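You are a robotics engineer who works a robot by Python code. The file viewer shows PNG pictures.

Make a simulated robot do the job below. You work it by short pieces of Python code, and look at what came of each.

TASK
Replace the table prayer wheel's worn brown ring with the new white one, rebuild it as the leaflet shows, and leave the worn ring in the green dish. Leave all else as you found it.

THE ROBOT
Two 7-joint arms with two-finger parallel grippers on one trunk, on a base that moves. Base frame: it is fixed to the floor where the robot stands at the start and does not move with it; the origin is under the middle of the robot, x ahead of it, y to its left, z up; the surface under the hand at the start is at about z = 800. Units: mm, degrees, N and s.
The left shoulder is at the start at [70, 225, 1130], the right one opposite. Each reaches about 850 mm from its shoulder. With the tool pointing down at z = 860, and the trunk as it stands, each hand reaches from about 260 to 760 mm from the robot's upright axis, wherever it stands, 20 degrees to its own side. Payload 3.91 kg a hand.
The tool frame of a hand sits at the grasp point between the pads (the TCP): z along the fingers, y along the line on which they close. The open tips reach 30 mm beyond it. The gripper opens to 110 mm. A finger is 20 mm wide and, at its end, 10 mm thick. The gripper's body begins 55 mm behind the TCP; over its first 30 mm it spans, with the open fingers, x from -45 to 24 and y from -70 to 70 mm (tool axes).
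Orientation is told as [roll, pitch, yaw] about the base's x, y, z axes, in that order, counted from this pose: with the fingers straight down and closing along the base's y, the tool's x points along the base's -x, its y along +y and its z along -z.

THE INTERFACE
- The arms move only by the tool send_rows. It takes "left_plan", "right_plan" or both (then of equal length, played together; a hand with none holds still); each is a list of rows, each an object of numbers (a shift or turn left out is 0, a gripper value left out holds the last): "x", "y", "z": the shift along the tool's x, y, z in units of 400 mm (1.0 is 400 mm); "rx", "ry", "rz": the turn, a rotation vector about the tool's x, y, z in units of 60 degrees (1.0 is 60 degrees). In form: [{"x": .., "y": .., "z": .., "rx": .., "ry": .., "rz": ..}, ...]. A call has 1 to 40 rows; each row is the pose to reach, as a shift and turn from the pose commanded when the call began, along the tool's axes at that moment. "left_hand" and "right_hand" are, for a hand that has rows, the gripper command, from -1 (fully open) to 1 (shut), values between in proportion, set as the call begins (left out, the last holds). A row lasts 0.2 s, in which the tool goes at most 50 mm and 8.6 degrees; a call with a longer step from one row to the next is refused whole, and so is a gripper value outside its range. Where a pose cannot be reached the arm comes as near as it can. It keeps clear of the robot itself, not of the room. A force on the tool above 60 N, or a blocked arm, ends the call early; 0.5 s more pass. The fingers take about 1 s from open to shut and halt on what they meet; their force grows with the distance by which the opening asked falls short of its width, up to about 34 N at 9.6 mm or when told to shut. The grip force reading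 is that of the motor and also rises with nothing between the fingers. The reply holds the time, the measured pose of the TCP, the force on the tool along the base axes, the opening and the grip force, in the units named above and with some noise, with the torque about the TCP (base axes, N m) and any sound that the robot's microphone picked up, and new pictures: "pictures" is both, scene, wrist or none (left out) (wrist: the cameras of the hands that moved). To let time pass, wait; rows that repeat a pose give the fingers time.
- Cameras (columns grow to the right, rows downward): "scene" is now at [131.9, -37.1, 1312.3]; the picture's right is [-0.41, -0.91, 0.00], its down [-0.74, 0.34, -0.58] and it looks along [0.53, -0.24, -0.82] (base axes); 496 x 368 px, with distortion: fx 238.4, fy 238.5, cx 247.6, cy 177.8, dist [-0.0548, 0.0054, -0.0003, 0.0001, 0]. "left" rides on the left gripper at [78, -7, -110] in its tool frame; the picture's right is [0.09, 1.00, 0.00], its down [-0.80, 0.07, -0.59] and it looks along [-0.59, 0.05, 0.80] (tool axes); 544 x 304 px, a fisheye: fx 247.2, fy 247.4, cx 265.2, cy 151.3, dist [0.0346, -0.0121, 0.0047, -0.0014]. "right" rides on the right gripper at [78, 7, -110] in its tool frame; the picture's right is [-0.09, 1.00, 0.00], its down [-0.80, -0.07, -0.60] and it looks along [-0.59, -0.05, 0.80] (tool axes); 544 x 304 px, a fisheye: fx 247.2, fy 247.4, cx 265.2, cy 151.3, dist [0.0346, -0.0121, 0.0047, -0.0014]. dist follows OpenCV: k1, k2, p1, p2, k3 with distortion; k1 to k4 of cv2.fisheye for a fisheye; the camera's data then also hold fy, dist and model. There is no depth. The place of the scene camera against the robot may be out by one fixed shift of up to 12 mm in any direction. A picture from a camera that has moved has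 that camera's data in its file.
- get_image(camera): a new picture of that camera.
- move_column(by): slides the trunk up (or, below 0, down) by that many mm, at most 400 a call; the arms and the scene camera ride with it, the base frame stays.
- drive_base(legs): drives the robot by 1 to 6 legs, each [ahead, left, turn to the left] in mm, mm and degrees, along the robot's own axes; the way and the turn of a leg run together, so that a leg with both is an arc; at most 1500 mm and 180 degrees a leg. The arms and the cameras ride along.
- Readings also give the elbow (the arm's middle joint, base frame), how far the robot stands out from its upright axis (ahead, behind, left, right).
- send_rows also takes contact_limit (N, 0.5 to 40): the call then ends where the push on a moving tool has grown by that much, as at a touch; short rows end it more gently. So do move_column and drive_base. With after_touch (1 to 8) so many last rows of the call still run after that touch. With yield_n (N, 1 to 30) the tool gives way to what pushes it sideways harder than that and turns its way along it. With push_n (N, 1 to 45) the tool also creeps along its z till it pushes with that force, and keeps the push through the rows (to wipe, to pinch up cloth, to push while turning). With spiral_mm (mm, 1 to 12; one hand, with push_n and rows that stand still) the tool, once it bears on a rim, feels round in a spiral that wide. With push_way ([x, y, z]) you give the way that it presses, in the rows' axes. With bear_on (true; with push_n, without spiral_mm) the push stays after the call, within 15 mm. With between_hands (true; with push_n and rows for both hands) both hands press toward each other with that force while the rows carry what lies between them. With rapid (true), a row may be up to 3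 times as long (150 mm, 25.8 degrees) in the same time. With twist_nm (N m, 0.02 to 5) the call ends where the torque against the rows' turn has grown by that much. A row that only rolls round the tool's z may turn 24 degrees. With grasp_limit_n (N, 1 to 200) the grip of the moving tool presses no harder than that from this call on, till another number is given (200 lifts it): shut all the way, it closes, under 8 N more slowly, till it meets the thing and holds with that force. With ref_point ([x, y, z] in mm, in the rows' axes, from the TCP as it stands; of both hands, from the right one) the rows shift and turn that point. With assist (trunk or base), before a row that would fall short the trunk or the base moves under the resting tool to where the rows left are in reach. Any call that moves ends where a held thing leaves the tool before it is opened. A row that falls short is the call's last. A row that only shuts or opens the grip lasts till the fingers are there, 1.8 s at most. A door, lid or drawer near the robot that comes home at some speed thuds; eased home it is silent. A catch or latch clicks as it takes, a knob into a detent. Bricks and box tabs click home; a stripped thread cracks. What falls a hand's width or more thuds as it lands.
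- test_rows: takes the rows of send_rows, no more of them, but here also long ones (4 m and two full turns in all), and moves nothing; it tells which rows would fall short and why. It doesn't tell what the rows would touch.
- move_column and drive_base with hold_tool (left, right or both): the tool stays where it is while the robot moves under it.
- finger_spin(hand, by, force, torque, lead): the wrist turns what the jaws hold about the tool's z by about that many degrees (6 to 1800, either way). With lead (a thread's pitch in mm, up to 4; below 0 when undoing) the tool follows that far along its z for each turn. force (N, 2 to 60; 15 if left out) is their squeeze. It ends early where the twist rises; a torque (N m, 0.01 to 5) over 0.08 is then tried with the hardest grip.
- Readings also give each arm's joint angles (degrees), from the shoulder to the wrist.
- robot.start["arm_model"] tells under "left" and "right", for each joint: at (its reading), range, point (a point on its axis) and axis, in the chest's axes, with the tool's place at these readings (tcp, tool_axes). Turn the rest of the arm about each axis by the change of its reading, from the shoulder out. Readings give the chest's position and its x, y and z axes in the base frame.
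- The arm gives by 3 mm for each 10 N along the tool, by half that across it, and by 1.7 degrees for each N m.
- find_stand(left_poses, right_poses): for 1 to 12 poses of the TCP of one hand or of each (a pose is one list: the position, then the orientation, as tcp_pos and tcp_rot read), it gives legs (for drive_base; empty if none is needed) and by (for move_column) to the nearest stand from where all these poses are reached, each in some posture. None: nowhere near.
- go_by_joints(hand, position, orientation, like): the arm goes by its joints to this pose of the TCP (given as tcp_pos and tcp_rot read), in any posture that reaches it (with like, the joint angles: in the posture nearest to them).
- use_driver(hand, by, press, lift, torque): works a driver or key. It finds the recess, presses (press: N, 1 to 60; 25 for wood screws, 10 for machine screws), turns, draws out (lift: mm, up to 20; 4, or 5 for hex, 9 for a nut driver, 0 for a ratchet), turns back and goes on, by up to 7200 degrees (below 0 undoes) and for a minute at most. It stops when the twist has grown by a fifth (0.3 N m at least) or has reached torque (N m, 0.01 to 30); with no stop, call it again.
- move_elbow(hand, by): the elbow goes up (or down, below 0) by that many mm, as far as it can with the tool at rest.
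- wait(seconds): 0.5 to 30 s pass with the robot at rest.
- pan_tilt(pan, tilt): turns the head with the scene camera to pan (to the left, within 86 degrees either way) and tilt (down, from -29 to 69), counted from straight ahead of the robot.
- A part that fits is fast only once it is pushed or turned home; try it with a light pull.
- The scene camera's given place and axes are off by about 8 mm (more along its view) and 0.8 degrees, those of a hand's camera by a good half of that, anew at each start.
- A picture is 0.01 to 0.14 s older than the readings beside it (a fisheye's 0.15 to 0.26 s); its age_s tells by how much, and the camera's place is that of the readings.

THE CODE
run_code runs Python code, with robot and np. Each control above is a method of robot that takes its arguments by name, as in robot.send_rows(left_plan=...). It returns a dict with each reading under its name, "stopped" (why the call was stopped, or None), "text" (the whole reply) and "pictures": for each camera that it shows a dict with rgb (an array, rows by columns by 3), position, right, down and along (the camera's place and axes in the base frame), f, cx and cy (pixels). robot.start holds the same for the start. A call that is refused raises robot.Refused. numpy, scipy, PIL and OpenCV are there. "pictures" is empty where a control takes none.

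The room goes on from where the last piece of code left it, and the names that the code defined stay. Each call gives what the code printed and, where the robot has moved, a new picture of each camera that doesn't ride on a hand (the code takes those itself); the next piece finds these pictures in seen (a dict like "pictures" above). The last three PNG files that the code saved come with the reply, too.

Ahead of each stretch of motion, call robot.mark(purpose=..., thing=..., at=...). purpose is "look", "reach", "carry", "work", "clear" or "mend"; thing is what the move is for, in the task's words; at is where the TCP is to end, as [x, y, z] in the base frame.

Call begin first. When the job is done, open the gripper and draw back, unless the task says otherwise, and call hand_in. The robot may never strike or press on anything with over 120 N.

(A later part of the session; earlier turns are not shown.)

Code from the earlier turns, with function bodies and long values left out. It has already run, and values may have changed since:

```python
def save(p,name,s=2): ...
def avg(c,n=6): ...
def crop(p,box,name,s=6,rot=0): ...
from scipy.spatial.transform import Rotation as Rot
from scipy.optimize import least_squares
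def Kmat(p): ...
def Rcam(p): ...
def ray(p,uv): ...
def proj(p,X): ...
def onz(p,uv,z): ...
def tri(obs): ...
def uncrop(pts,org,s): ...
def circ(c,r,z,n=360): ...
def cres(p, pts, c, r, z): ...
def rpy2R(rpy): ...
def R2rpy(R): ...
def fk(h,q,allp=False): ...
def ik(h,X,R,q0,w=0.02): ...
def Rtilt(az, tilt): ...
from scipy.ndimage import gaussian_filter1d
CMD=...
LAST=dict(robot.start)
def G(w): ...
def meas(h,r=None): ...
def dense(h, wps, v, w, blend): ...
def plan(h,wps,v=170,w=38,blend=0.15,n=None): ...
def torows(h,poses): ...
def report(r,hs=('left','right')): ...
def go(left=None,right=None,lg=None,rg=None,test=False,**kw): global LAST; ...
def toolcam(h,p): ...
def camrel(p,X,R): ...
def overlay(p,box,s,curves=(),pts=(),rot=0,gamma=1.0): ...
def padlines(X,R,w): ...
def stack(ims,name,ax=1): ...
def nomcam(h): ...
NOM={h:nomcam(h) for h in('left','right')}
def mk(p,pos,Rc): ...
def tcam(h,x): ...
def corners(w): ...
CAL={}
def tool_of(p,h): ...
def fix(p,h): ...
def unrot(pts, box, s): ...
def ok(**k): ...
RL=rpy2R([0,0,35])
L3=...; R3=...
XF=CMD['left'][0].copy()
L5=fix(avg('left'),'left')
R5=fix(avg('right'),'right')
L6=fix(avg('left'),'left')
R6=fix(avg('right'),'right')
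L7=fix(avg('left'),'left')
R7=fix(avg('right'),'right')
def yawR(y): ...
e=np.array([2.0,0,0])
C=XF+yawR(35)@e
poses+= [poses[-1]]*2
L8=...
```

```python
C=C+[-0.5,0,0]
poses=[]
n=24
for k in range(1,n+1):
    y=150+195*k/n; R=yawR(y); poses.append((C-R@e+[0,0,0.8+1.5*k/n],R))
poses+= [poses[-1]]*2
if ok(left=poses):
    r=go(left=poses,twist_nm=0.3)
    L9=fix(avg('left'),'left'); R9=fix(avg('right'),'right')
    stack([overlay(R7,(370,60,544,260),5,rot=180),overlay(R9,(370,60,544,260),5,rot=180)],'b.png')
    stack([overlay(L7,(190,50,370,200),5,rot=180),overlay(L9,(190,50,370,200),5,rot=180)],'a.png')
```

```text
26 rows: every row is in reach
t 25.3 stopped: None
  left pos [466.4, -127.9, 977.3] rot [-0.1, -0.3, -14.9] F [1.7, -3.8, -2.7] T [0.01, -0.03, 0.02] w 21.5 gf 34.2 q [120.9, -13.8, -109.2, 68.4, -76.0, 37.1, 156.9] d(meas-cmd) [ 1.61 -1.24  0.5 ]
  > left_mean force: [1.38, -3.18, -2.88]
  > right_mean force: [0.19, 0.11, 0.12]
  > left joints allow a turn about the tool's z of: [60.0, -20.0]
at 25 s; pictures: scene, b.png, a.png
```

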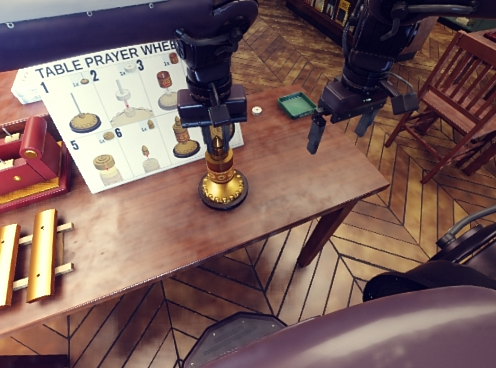

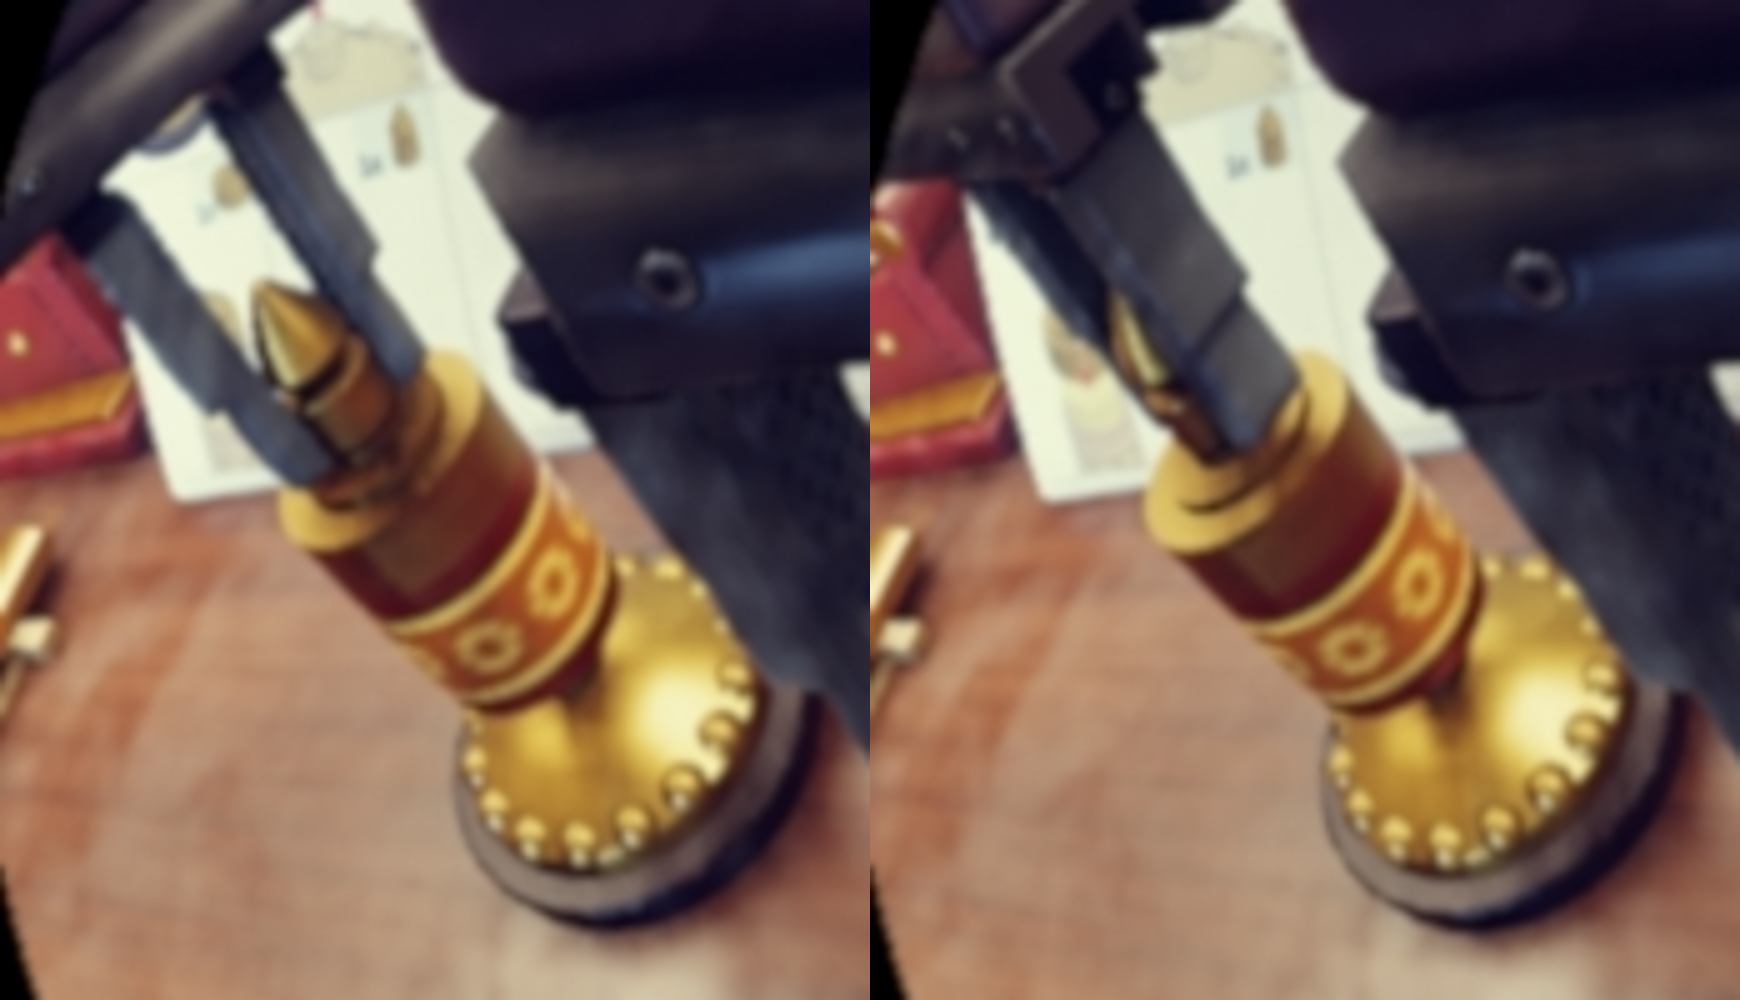

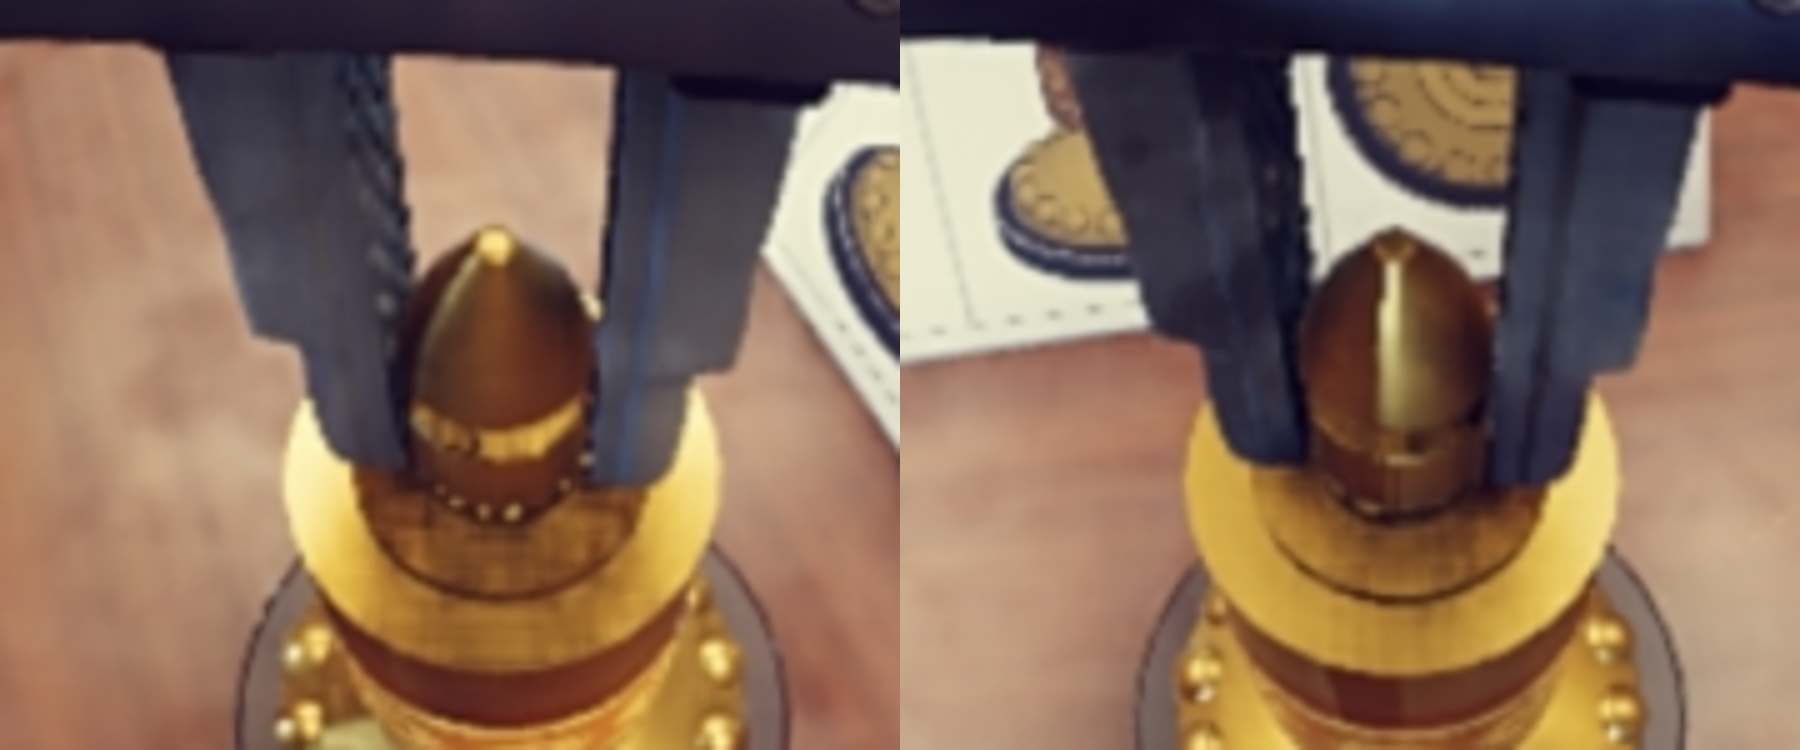

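```python
from scipy.ndimage import map_coordinates, gaussian_filter
def edges(p,c,r,z,angs,span=3.0,chan=None,sign=0,minstr=6):
    # subpixel edge points near the projected horizontal circle
    img=p['rgb'].astype(float); out=[]; st=[]
    t=np.radians(np.array(angs,float)); ts=np.arange(-span,span+.01,0.1)
    for a in t:
        u=np.array([np.cos(a),np.sin(a),0]); tg=np.array([-np.sin(a),np.cos(a),0]); Y=np.r_[c,z]+r*u
        q,q2,q3=proj(p,[Y,Y+tg*0.3,Y+u*0.3]); tt=(q2-q)/np.linalg.norm(q2-q); nn=np.array([tt[1],-tt[0]])
        if nn@(q3-q)<0: nn=-nn
        prof=0
        for o in (-0.7,0,0.7):
            pts=q+o*tt+ts[:,None]*nn
            prof=prof+np.stack([map_coordinates(img[...,k],[pts[:,1],pts[:,0]],order=3,mode='nearest') for k in range(3)],1)/3 if False else prof+np.stack([map_coordinates(p.setdefault('_sp',[__import__('scipy.ndimage',fromlist=['x']).spline_filter(img[...,j],3) for j in range(3)])[k] if '_sp' not in p else p['_sp'][k],[pts[:,1],pts[:,0]],order=3,prefilter=False,mode='nearest') for k in range(3)],1)/3
        g=gaussian_filter1d(prof,5,axis=0,order=1,mode='nearest')*10
        s=np.linalg.norm(g,axis=1) if chan is None else (g@np.array(chan,float))*(sign or 1)
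        if chan is not None and sign==0: s=np.abs(s)
        i=int(np.argmax(s))
        if 3<i<len(ts)-4 and s[i]>minstr: out.append(q+ts[i]*nn); st.append(s[i])
    return np.array(out)
def incam(p,h):
    # the picture's camera in its own tool frame, z flipped so that 'up' is +z (top-down tool)
    return mk({k:v for k,v in p.items()},NOM[h][0]+CAL[h][:3],Rot.from_rotvec(np.radians(CAL[h][3:])).as_matrix()@NOM[h][1])
for nm,p in [('L3',L3),('L6',L6),('L7',L7),('L8',L8),('L9',L9)]:
    q=incam(p,'left'); x=np.array([2,0,40.])
    angs=np.r_[np.arange(-105,106,5)]
    for it in range(2):
        pts=edges(q,x[:2],29.1,x[2],angs,span=3)
        s=least_squares(lambda x:cres(q,pts,x[:2],29.1,x[2]),x,loss='soft_l1',f_scale=0.2); x=s.x
    print(nm,x,len(pts),np.median(np.abs(s.fun)))
```

```text
L3 [ 1.59  0.19 42.53] 43 0.0791185634458333
L6 [ 2.05  0.05 42.15] 43 0.10779639142598232
L7 [ 2.04  0.11 42.14] 43 0.11149507417986126
L8 [ 1.92  0.12 42.78] 43 0.09014213947814698
L9 [ 2.06  0.11 43.14] 43 0.0932779460467776
at 25 s; pictures: none, as the robot has not moved
```

```python
def lidfit(p):
    q=incam(p,'left'); x=np.array([1,0,43.]); angs=np.arange(-105,106,5)
    for it in range(3):
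        pts=edges(q,x[:2],29.1,x[2],angs,span=3)
        s=least_squares(lambda x:cres(q,pts,x[:2],29.1,x[2]),x,loss='soft_l1',f_scale=0.2); x=s.x
    return x
C=np.array([463.05,-126.3,XF[2]])
def rollrows(y0,y1,X,first=8):
    # ease in, then pure rolls of at most 23 degrees a row
    sg=np.sign(y1-y0); tot=abs(y1-y0)-first-8; n=int(np.ceil(tot/23))
    ys=[y0+sg*first]+list(y0+sg*(first+tot*np.arange(1,n+1)/n))+[y1]
    return [(np.array(X,float),yawR(y)) for y in ys]
rise=1.0
def stroke_undo():
    global rise
    go(left=[CMD['left']],lg=31)
    go(left=rollrows(345,25,C+[0,0,rise]))
    go(left=[CMD['left']],lg=0)
    r=go(left=rollrows(25,345,C+[0,0,rise+1.8])+[(C+[0,0,rise+1.8],yawR(345))]*1,twist_nm=0.3)
    rise+=1.0
    return r
robot.mark(purpose='work',thing="prayer wheel's finial",at=list(C+[0,0,4]))
r=stroke_undo()
L10=fix(avg('left'),'left'); print(lidfit(L10))
stack([overlay(L9,(190,50,370,200),5,rot=180),overlay(L10,(190,50,370,200),5,rot=180)],'a.png')
```

```text
t 27.1 stopped: None
  left pos [468.5, -128.1, 977.8] rot [0.0, -0.2, -14.8] F [-0.3, 0.1, -0.9] T [-0.01, 0.0, -0.02] w 30.7 gf 0.1 q [120.8, -14.2, -109.5, 67.7, -76.1, 37.4, 156.6] d(meas-cmd) [ 3.71 -1.44  1.  ]
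  > left_mean force: [-0.12, -0.61, -0.18]
  > right_mean force: [0.06, -0.08, 0.02]
  > left joints allow a turn about the tool's z of: [60.0, -20.0]
t 30.7 stopped: None
  left pos [463.7, -126.4, 977.4] rot [0.0, 0.0, 24.7] F [0.1, 0.6, -0.2] T [-0.01, -0.01, -0.02] w 30.7 gf 0.1 q [131.0, -15.7, -121.4, 75.2, -56.4, 48.3, -150.8] d(meas-cmd) [ 0.65 -0.1   1.9 ]
  > left joints allow a turn about the tool's z of: [0.0, -340.0]
t 31.4 stopped: None
  left pos [464.2, -126.6, 977.3] rot [0.0, -0.1, 25.1] F [1.7, -2.8, 0.3] T [-0.02, -0.04, -0.02] w 21.2 gf 33.8 q [131.0, -15.5, -121.3, 75.3, -56.4, 48.2, -150.4] d(meas-cmd) [ 1.15 -0.3   1.8 ]
  > left_mean force: [0.65, -1.25, -0.03]
  > right_mean force: [-0.24, -0.14, -0.13]
  > left joints allow a turn about the tool's z of: [0.0, -340.0]
t 35.0 stopped: None
  left pos [464.9, -127.3, 978.9] rot [0.0, 0.0, -15.0] F [-1.0, -1.0, -4.7] T [-0.03, -0.04, 0.0] w 21.1 gf 33.8 q [121.1, -13.7, -109.1, 68.8, -76.1, 37.5, 157.0] d(meas-cmd) [ 1.85 -1.    1.6 ]
  > left joints allow a turn about the tool's z of: [70.0, -20.0]
[-1.38  0.11 43.21]
at 35 s; pictures: scene, a.png
```

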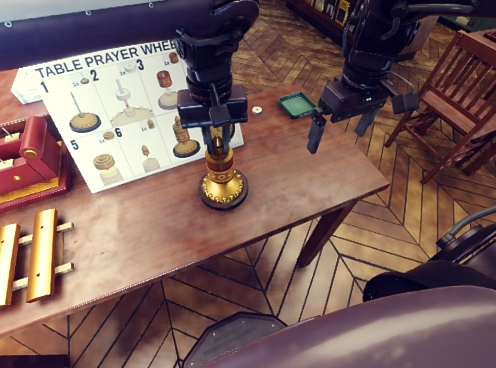

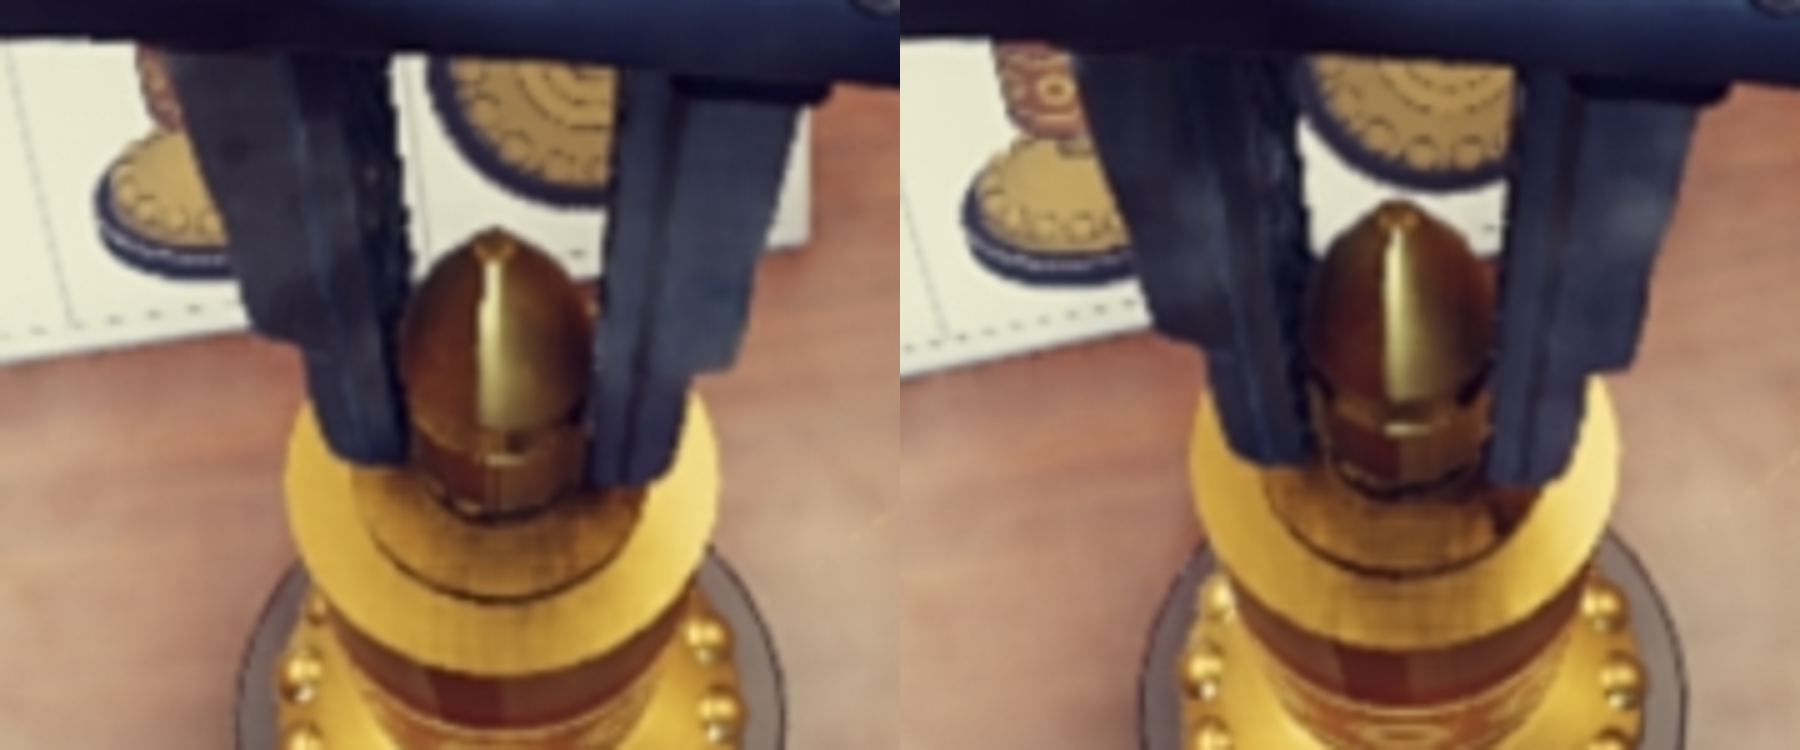

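```python
ims=[]
for nm,p in [('L3',L3),('L5',L5),('L6',L6),('L7',L7),('L8',L8),('L9',L9),('L10',L10)]:
    x=lidfit(p); q=incam(p,'left')
    print(nm,x)
    ims.append(overlay(q,(250,85,292,165),10,[circ(x[:2],2,x[2]-47.5),circ(x[:2],11,x[2]-5),circ(x[:2],11,x[2]-20),circ(x[:2],20,x[2]-3)],rot=180,gamma=0.7))
stack([ims[0]]+ims[2:5],'a.png'); stack([ims[2]]+ims[5:],'b.png')
R10=fix(avg('right'),'right')
stack([overlay(p,(455,150,505,215),10,rot=180,gamma=0.7) for p in (R6,R9,R10)],'c.png')
```

```text
L3 [ 1.58  0.19 42.54]
L5 [ 1.72  0.13 47.13]
L6 [ 2.07  0.05 42.12]
L7 [ 2.04  0.1  42.1 ]
L8 [ 1.9   0.12 42.82]
L9 [ 2.04  0.11 43.17]
L10 [-1.38  0.11 43.21]
at 35 s; pictures: a.png, b.png, c.png
```

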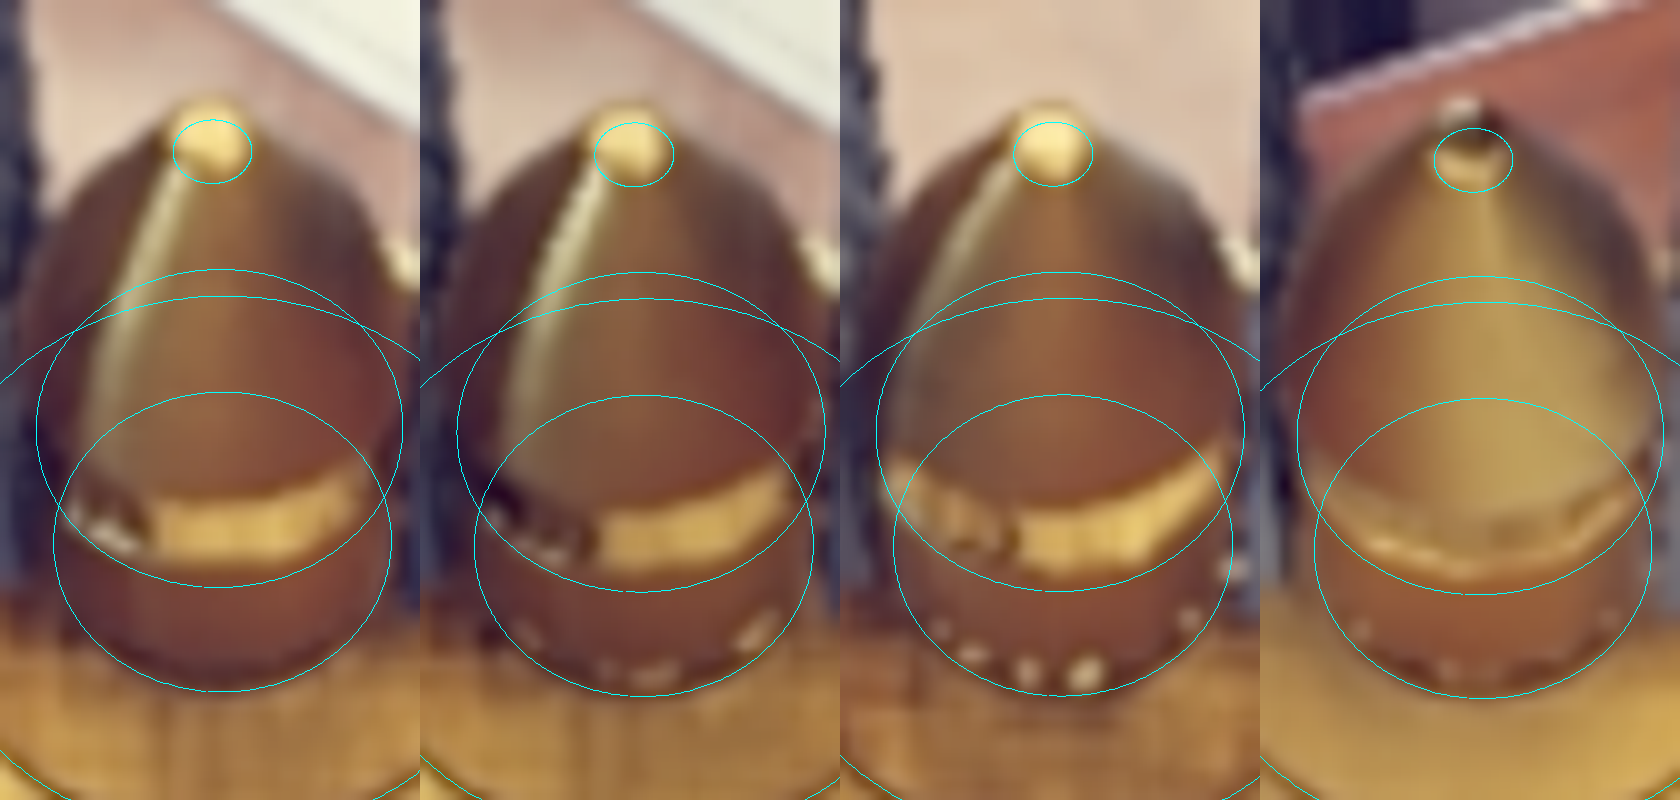

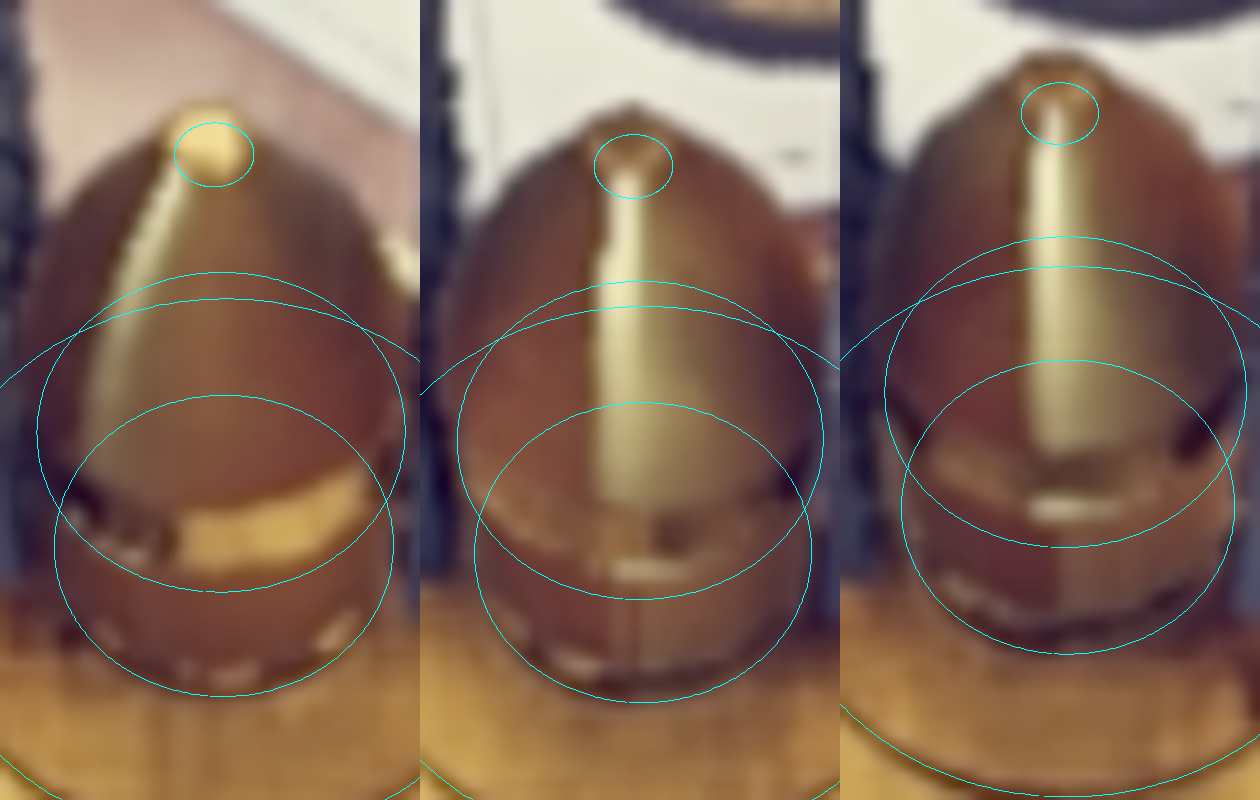

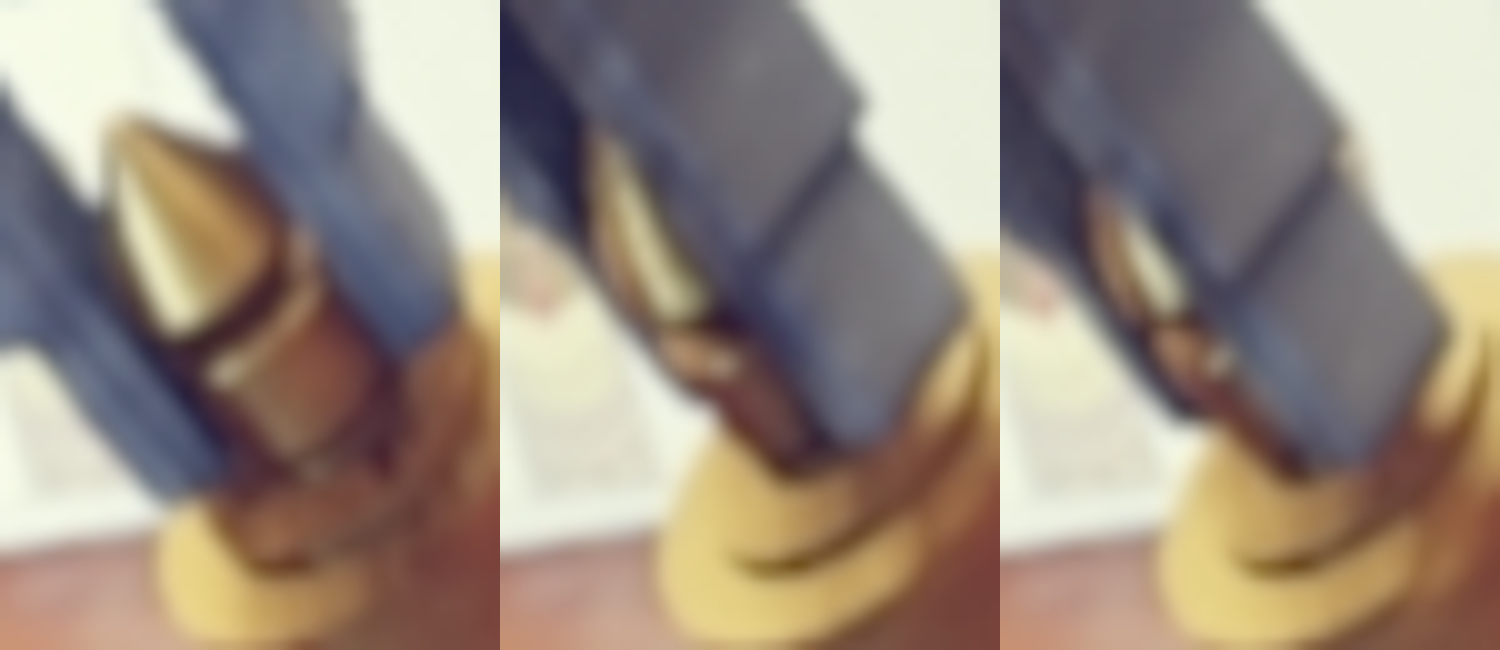

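```python
import io,contextlib
def quiet(f,*a,**k):
    with contextlib.redirect_stdout(io.StringIO()): return f(*a,**k)
def meanF(r,h):
    import re
    m=re.search(h+r'_mean force: \[(.*?)\]',r['text']); return np.array(eval(m.group(1))) if m else np.array(r[h+'_contact_force'])
C=np.array([464.3,-125.7,XF[2]]); rise=2.3; NST=2
def stroke_undo():
    global rise,NST,C
    quiet(go,left=[CMD['left']],lg=31)
    quiet(go,left=rollrows(345,25,C+[0,0,rise]))
    r=quiet(go,left=[CMD['left']],lg=0)
    x0=lidfit(fix(avg('left',3),'left')); F0=meanF(r,'left'); w=r['left_gripper_width']
    r=quiet(go,left=rollrows(25,345,C+[0,0,rise+2.2])+[(C+[0,0,rise+2.2],yawR(345))]*2,twist_nm=0.3)
    p=fix(avg('left',3),'left'); x1=lidfit(p); F1=meanF(r,'left')
    NST+=1; print(NST,'grip',x0,F0,w,'end',x1,F1,r['left_tcp_pos'],r['stopped'],[l for l in r['text'].split('\n') if 'sound' in l or 'heard' in l])
    rise+=0.9
    C[:2]+=0.7*(yawR(25)@np.array([x0[0],0,0]))[:2]+0.1*F0[:2]
    return r,F1,p
r,F1,L11=stroke_undo()
stack([overlay(L10,(190,50,370,200),5,rot=180),overlay(L11,(190,50,370,200),5,rot=180)],'a.png')
```

```text
3 grip [-0.58  0.12 43.97] [ 0.71 -0.55  0.01] 21.6 end [-0.64  0.09 44.93] [-1.59 -3.3  -4.25] [464.9, -127.6, 980.3] None []
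at 45 s; pictures: scene, a.png
```

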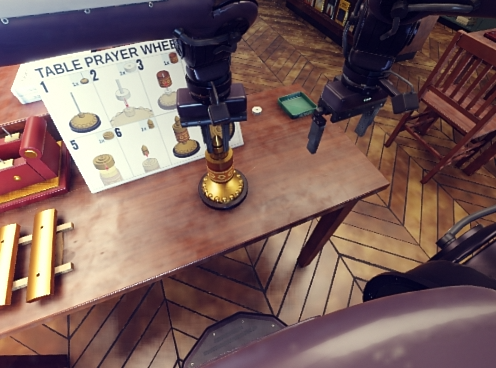

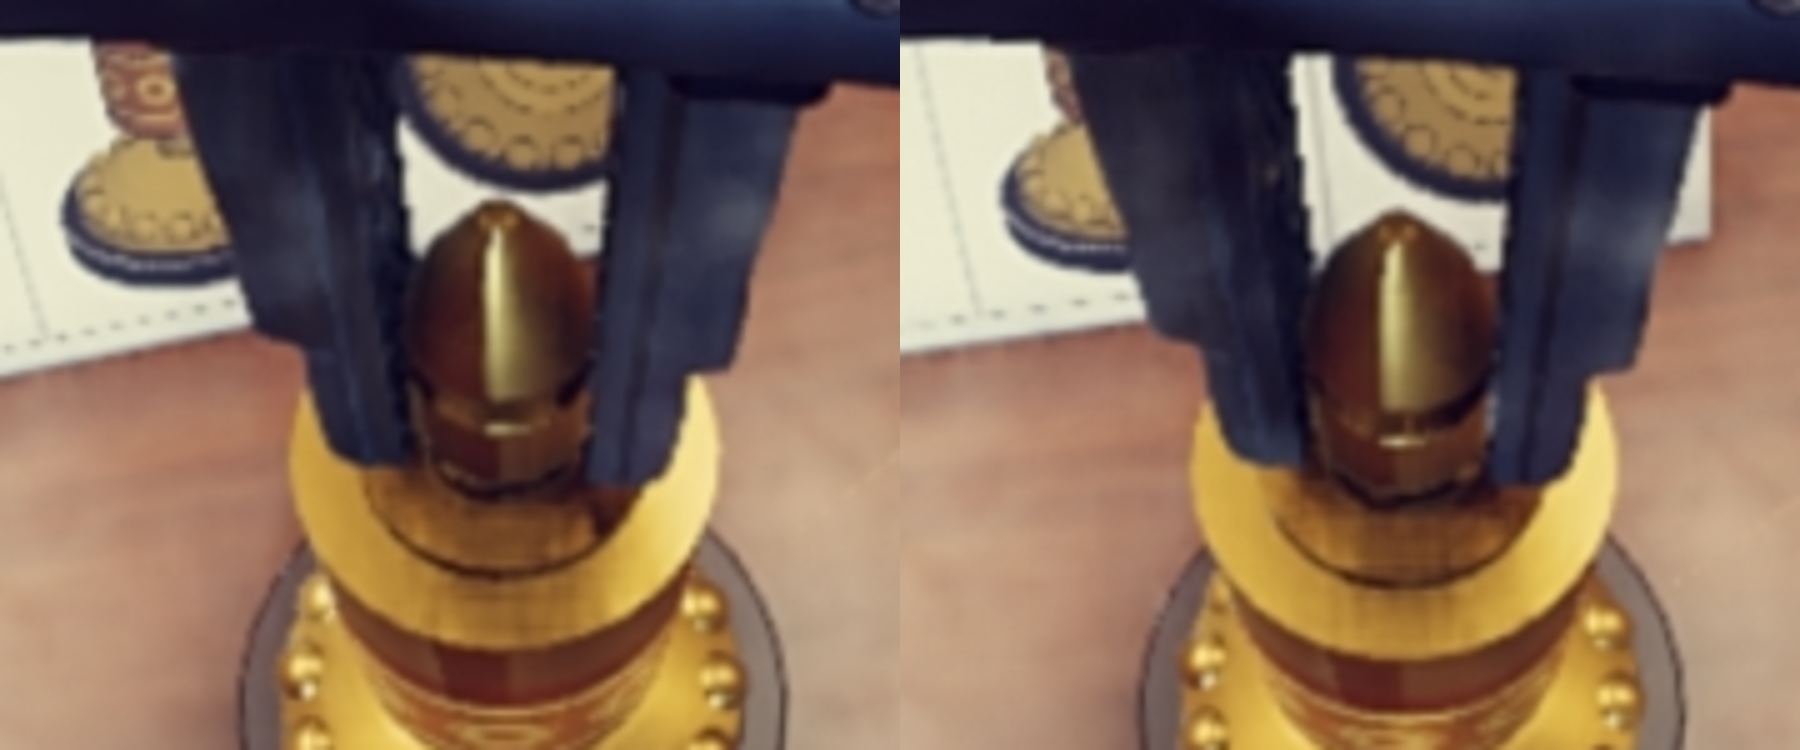

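```python
for i in range(4):
    r,F1,L11=stroke_undo()
    if r['stopped'] or F1[2]>-2.2: break
print(r['text'])
R11=fix(avg('right'),'right')
stack([overlay(L11,(190,50,370,200),5,rot=180),overlay(R11,(415,110,544,260),5,rot=180)],'a.png')
```

```text
4 grip [ 1.62  0.06 44.2 ] [ 0.39 -0.04 -0.04] 21.7 end [ 1.66  0.1  45.18] [ 3.29 -4.33 -3.96] [466.9, -127.4, 981.6] None []
5 grip [-0.09  0.12 45.03] [ 0.49 -0.64  0.11] 21.9 end [-0.61 -0.4  48.72] [-1.03 -3.03 -1.53] [465.9, -127.0, 984.5] None []
clock: 64.9
left_tcp_pos: [465.9, -127.0, 984.5]
left_tcp_rot: [-0.1, -0.1, -14.8]
left_contact_force: [-1.7, -1.4, -1.1]
left_mean force: [-1.03, -3.03, -1.53]
left_torque: [-0.06, 0.02, 0.02]
left_gripper_width: 21.9
left_finger_force: 34.2
left_joint angles: [123.0, -13.7, -110.7, 69.3, -74.1, 39.8, 158.0]
left_elbow: [314.4, 134.1, 1278.0]
right_tcp_pos: [374.1, -349.3, 993.8]
right_tcp_rot: [0.1, 0.1, 0.0]
right_contact_force: [-0.1, -0.6, -0.4]
right_mean force: [0.23, 0.28, -0.04]
right_torque: [-0.01, 0.0, 0.01]
right_gripper_width: 110.1
right_finger_force: 0.1
right_joint angles: [-7.5, 121.4, 18.6, 122.9, -79.3, 30.8, 133.2]
right_elbow: [109.4, -480.6, 1285.5]
left joints allow a turn about the tool's z of: [50.0, -20.0]
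trunk travel left (down, up): [-622.0, 318.0]
robot x, y, heading: [-1.4, 1.3, -0.0]
stands out: [513.0, 265.0, 288.0, 563.0]
chest position: [4.3, -1.9, 1127.9]
chest axes: [[1.0, 0.0, -0.0035], [0.0, 1.0, 0.0029], [0.0035, -0.0029, 1.0]]
head pan, tilt: [-24.5, 54.5]
at 65 s; pictures: scene, a.png
```

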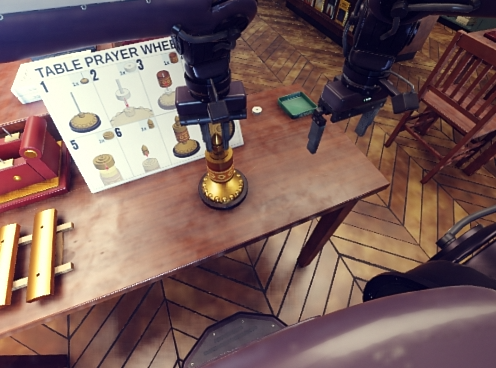

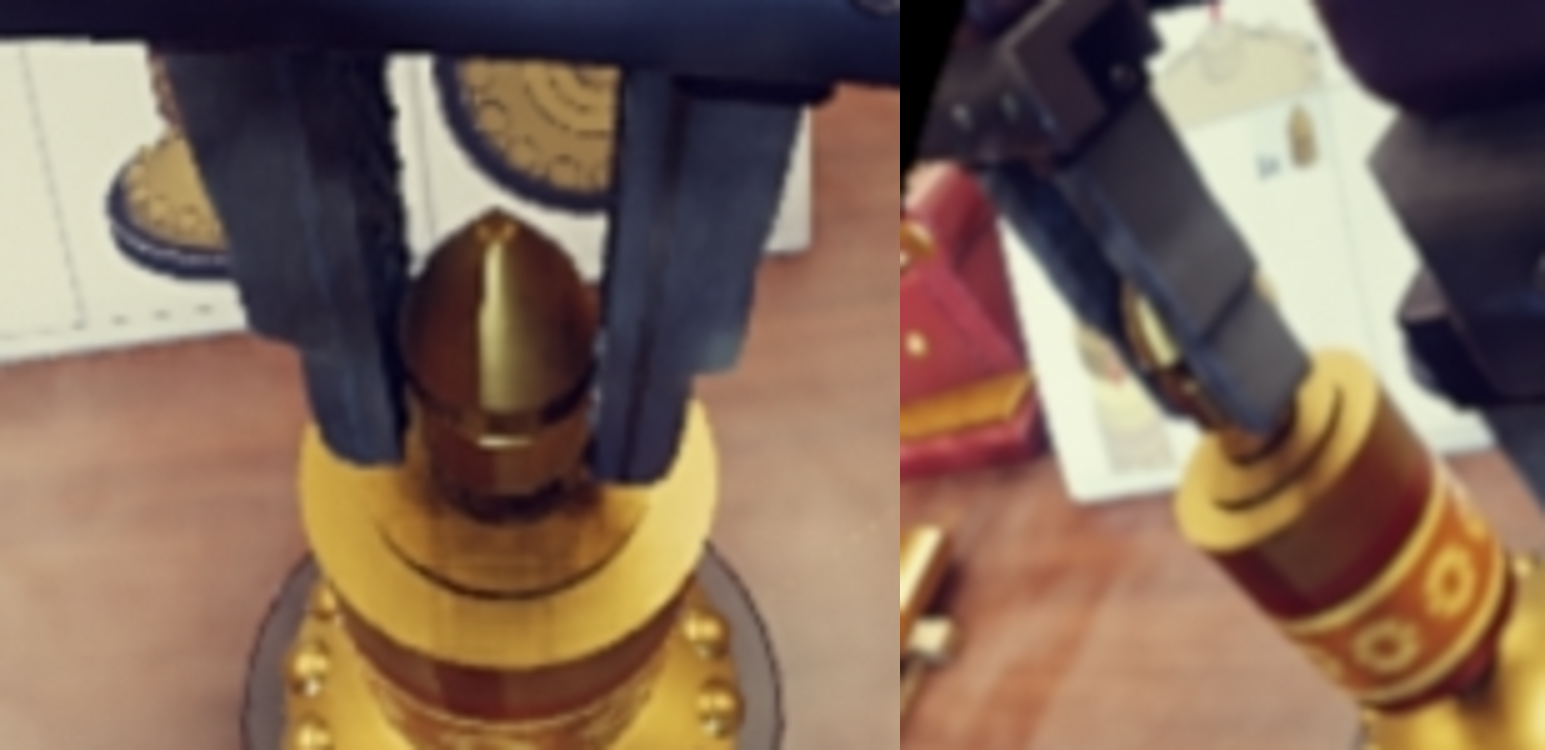

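```python
XFREE=CMD['left'][0].copy(); print(XFREE,rise)
robot.mark(purpose='carry',thing="prayer wheel's finial",at=list(XFREE+[0,-0.5,30]))
pl=plan('left',[(XFREE+[-0.1,-0.5,2],yawR(345)),(XFREE+[-0.1,-0.5,30],yawR(345))],v=25)
if ok(left=pl):
    r=go(left=pl,contact_limit=8)
    L12=fix(avg('left'),'left'); R12=fix(avg('right'),'right'); print(lidfit(L11))
    stack([overlay(L12,(200,40,340,180),7,rot=180,gamma=0.8),overlay(R12,(430,130,544,260),7,rot=180)],'a.png')
```

```text
[ 463.75 -126.07  980.8 ] 5.0
9 rows: every row is in reach
t 66.9 stopped: None
  left pos [465.6, -125.8, 1013.6] rot [-0.1, 0.1, -15.1] F [-0.1, 1.3, -0.8] T [0.0, -0.01, -0.02] w 21.9 gf 34.1 q [128.6, -14.4, -113.1, 68.9, -72.6, 46.4, 157.7] d(meas-cmd) [1.95 0.77 2.8 ]
  > left joints allow a turn about the tool's z of: [20.0, -20.0]
[-0.61 -0.4  48.72]
at 67 s; pictures: scene, a.png
```

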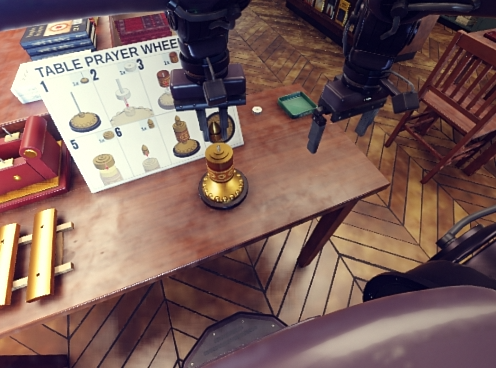

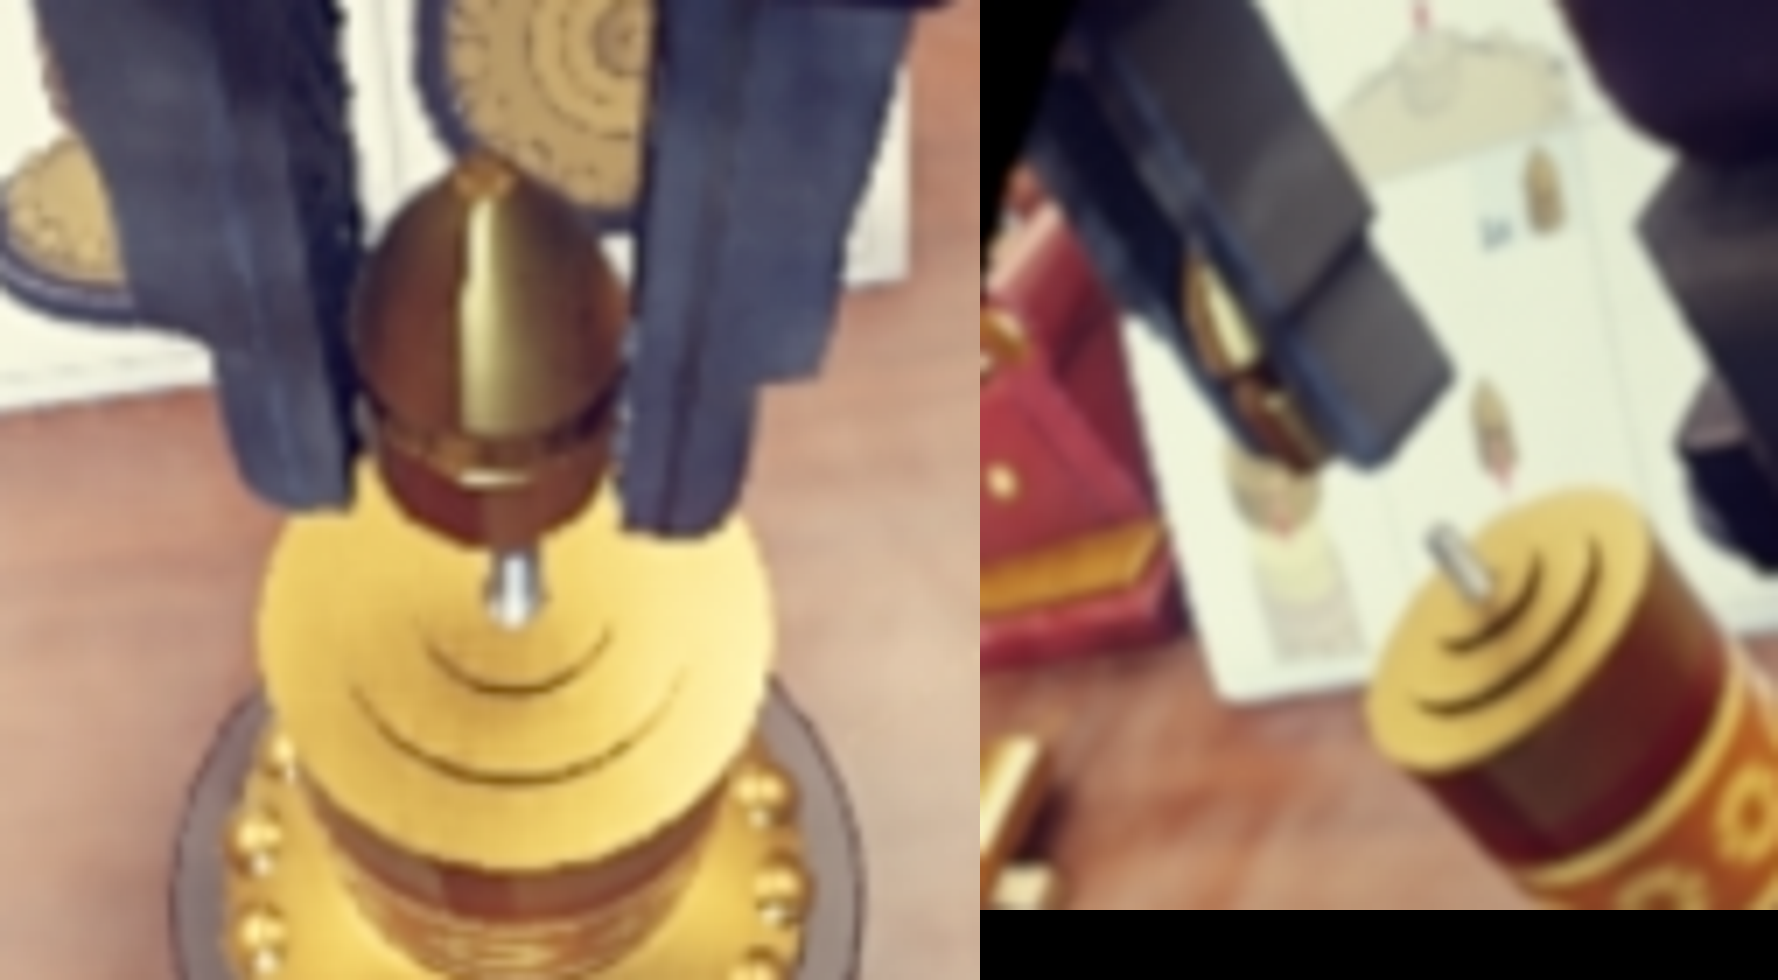

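```python
def lidfit2(p,x0,r=29.1,angs=np.arange(-105,106,5)):
    q=incam(p,'left'); x=np.array(x0,float)
    for it in range(3):
        pts=edges(q,x[:2],r,x[2],angs,span=3)
        s=least_squares(lambda x:cres(q,pts,x[:2],r,x[2]),x,loss='soft_l1',f_scale=0.2); x=s.x
    return x
LID12=lidfit2(L12,[0,0,78]); print('lid in left tool frame at +30',LID12)
XL12=CMD['left'][0].copy()
uv=unrot([(462,540)],(430,130,544,260),7)[0]; o,d=ray(R12,uv); AX=np.array([465.3,-126.0])
t=((AX-o[:2])@d[:2])/(d[:2]@d[:2]); print('spindle tip',o+t*d)
def Rlow(az,tilt): # camera on the lower side
    return Rtilt(az,tilt)@np.diag([-1.,-1,1])
PARK=(np.array([465,30,1012.]),Rlow(-50,40))
pL=plan('left',[((465,-80,1022),Rlow(-22,8)),PARK])
AZ=45; RG=Rtilt(AZ,33); U=np.array([np.cos(np.radians(AZ)),np.sin(np.radians(AZ)),0])
def gripat(xy,zlow,R=None,cx=-4):
    R=RG if R is None else R
    return np.r_[xy,zlow]-R@np.array([cx,0,30.])
print(gripat(AX,923))
pre=gripat(AX,923)+[0,0,50]
pR=plan('right',[((400,-330,1000),Rtilt(270,5)),((430,-240,1003),Rtilt(350,20)),(pre,RG)],w=40)
print(len(pL),len(pR))
go(left=pL,right=pR,test=True)
q=np.array(LAST['right_joint angles'])
for X,R in pR[::3]+[pR[-1]]:
    q,e=ik('right',X,R,q,0.05); print(X,q.round(0),round(e,1))
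```

```text
lid in left tool frame at +30 [-0.85 -1.85 76.03]
spindle tip [ 466.29 -126.77  954.55]
[ 456.12 -135.18  950.34]
10 32
32 rows: every row is in reach
[ 375.   -348.95  993.06] [ -9. 122.  18. 122. -78.  30. 132.] 0.0
[ 380.28 -344.95  994.52] [-11. 125.  19. 121. -76.  32. 115.] 0.0
[ 386.88 -339.94  996.36] [-13. 130.  19. 120. -73.  33.  93.] 0.0
[ 393.48 -334.94  998.19] [-14. 133.  19. 120. -70.  34.  71.] 0.0
[ 400.29 -327.85  999.93] [-14. 137.  19. 121. -67.  34.  51.] 0.0
[ 408.83 -303.51 1000.88] [-14. 140.  21. 124. -63.  29.  36.] 0.0
[ 417.55 -277.34 1001.76] [-13. 142.  23. 128. -58.  24.  20.] 0.0
[ 426.28 -251.15 1002.63] [-12. 143.  24. 131. -52.  20.   3.] 0.0
[ 436.27 -214.85 1002.36] [-12. 141.  25. 133. -45.  15. -16.] 0.0
[ 447.19 -170.99 1001.25] [-15. 139.  25. 133. -35.  13. -36.] 0.0
[ 455.82 -136.37 1000.37] [-19. 138.  26. 130. -26.  14. -53.] 0.0
[ 456.12 -135.18 1000.34] [-20. 138.  26. 130. -26.  14. -54.] 0.0
at 67 s; pictures: scene
```

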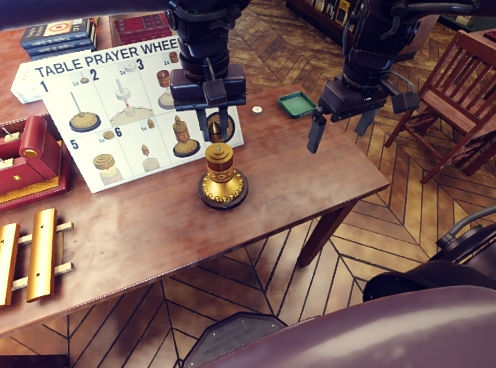

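```python
extra=[(gripat(AX,848),RG),(gripat(AX,975),RG),(gripat((520,-440),803),RG),(gripat((430,-270),840),RG),(gripat((668,-465),810),RG),(gripat((703,-333),803),RG)]
go(right=pR+extra,left=pL,test=True)
robot.mark(purpose='reach',thing="prayer wheel's lid",at=list(pre))
r=go(left=pL,right=pR,rg=80)
def pics(n=6):
    return fix(avg('left',n),'left'),fix(avg('right',n),'right')
La,Ra=pics()
overlay(La,(0,0,544,304),3,rot=180).save('a.png'); overlay(Ra,(0,0,544,304),3,[circ(AX,29.1,937),circ(AX,60.7,812.5),circ(AX,3,955)]).save('b.png')
```

```text
38 rows: every row is in reach
t 74.4 stopped: None
  left pos [465.9, 29.8, 1014.9] rot [-0.1, -39.9, -50.2] F [-0.2, 0.2, -0.2] T [0.02, -0.01, 0.0] w 21.9 gf 34.4 q [131.0, 44.3, -116.1, 126.1, -41.7, 3.0, 126.7] d(meas-cmd) [ 0.9 -0.2  2.9]
  right pos [454.8, -135.1, 1002.5] rot [0.0, 33.0, -135.0] F [0.4, 1.3, 1.1] T [0.01, -0.01, -0.02] w 80.0 gf 0.1 q [-23.5, 130.5, 34.6, 131.1, -35.9, 13.0, -55.6] d(meas-cmd) [-1.32  0.08  2.16]
  > left joints allow a turn about the tool's z of: [310.0, -50.0]
  > right joints allow a turn about the tool's z of: [230.0, -120.0]
at 74 s; pictures: scene, a.png, b.png
```

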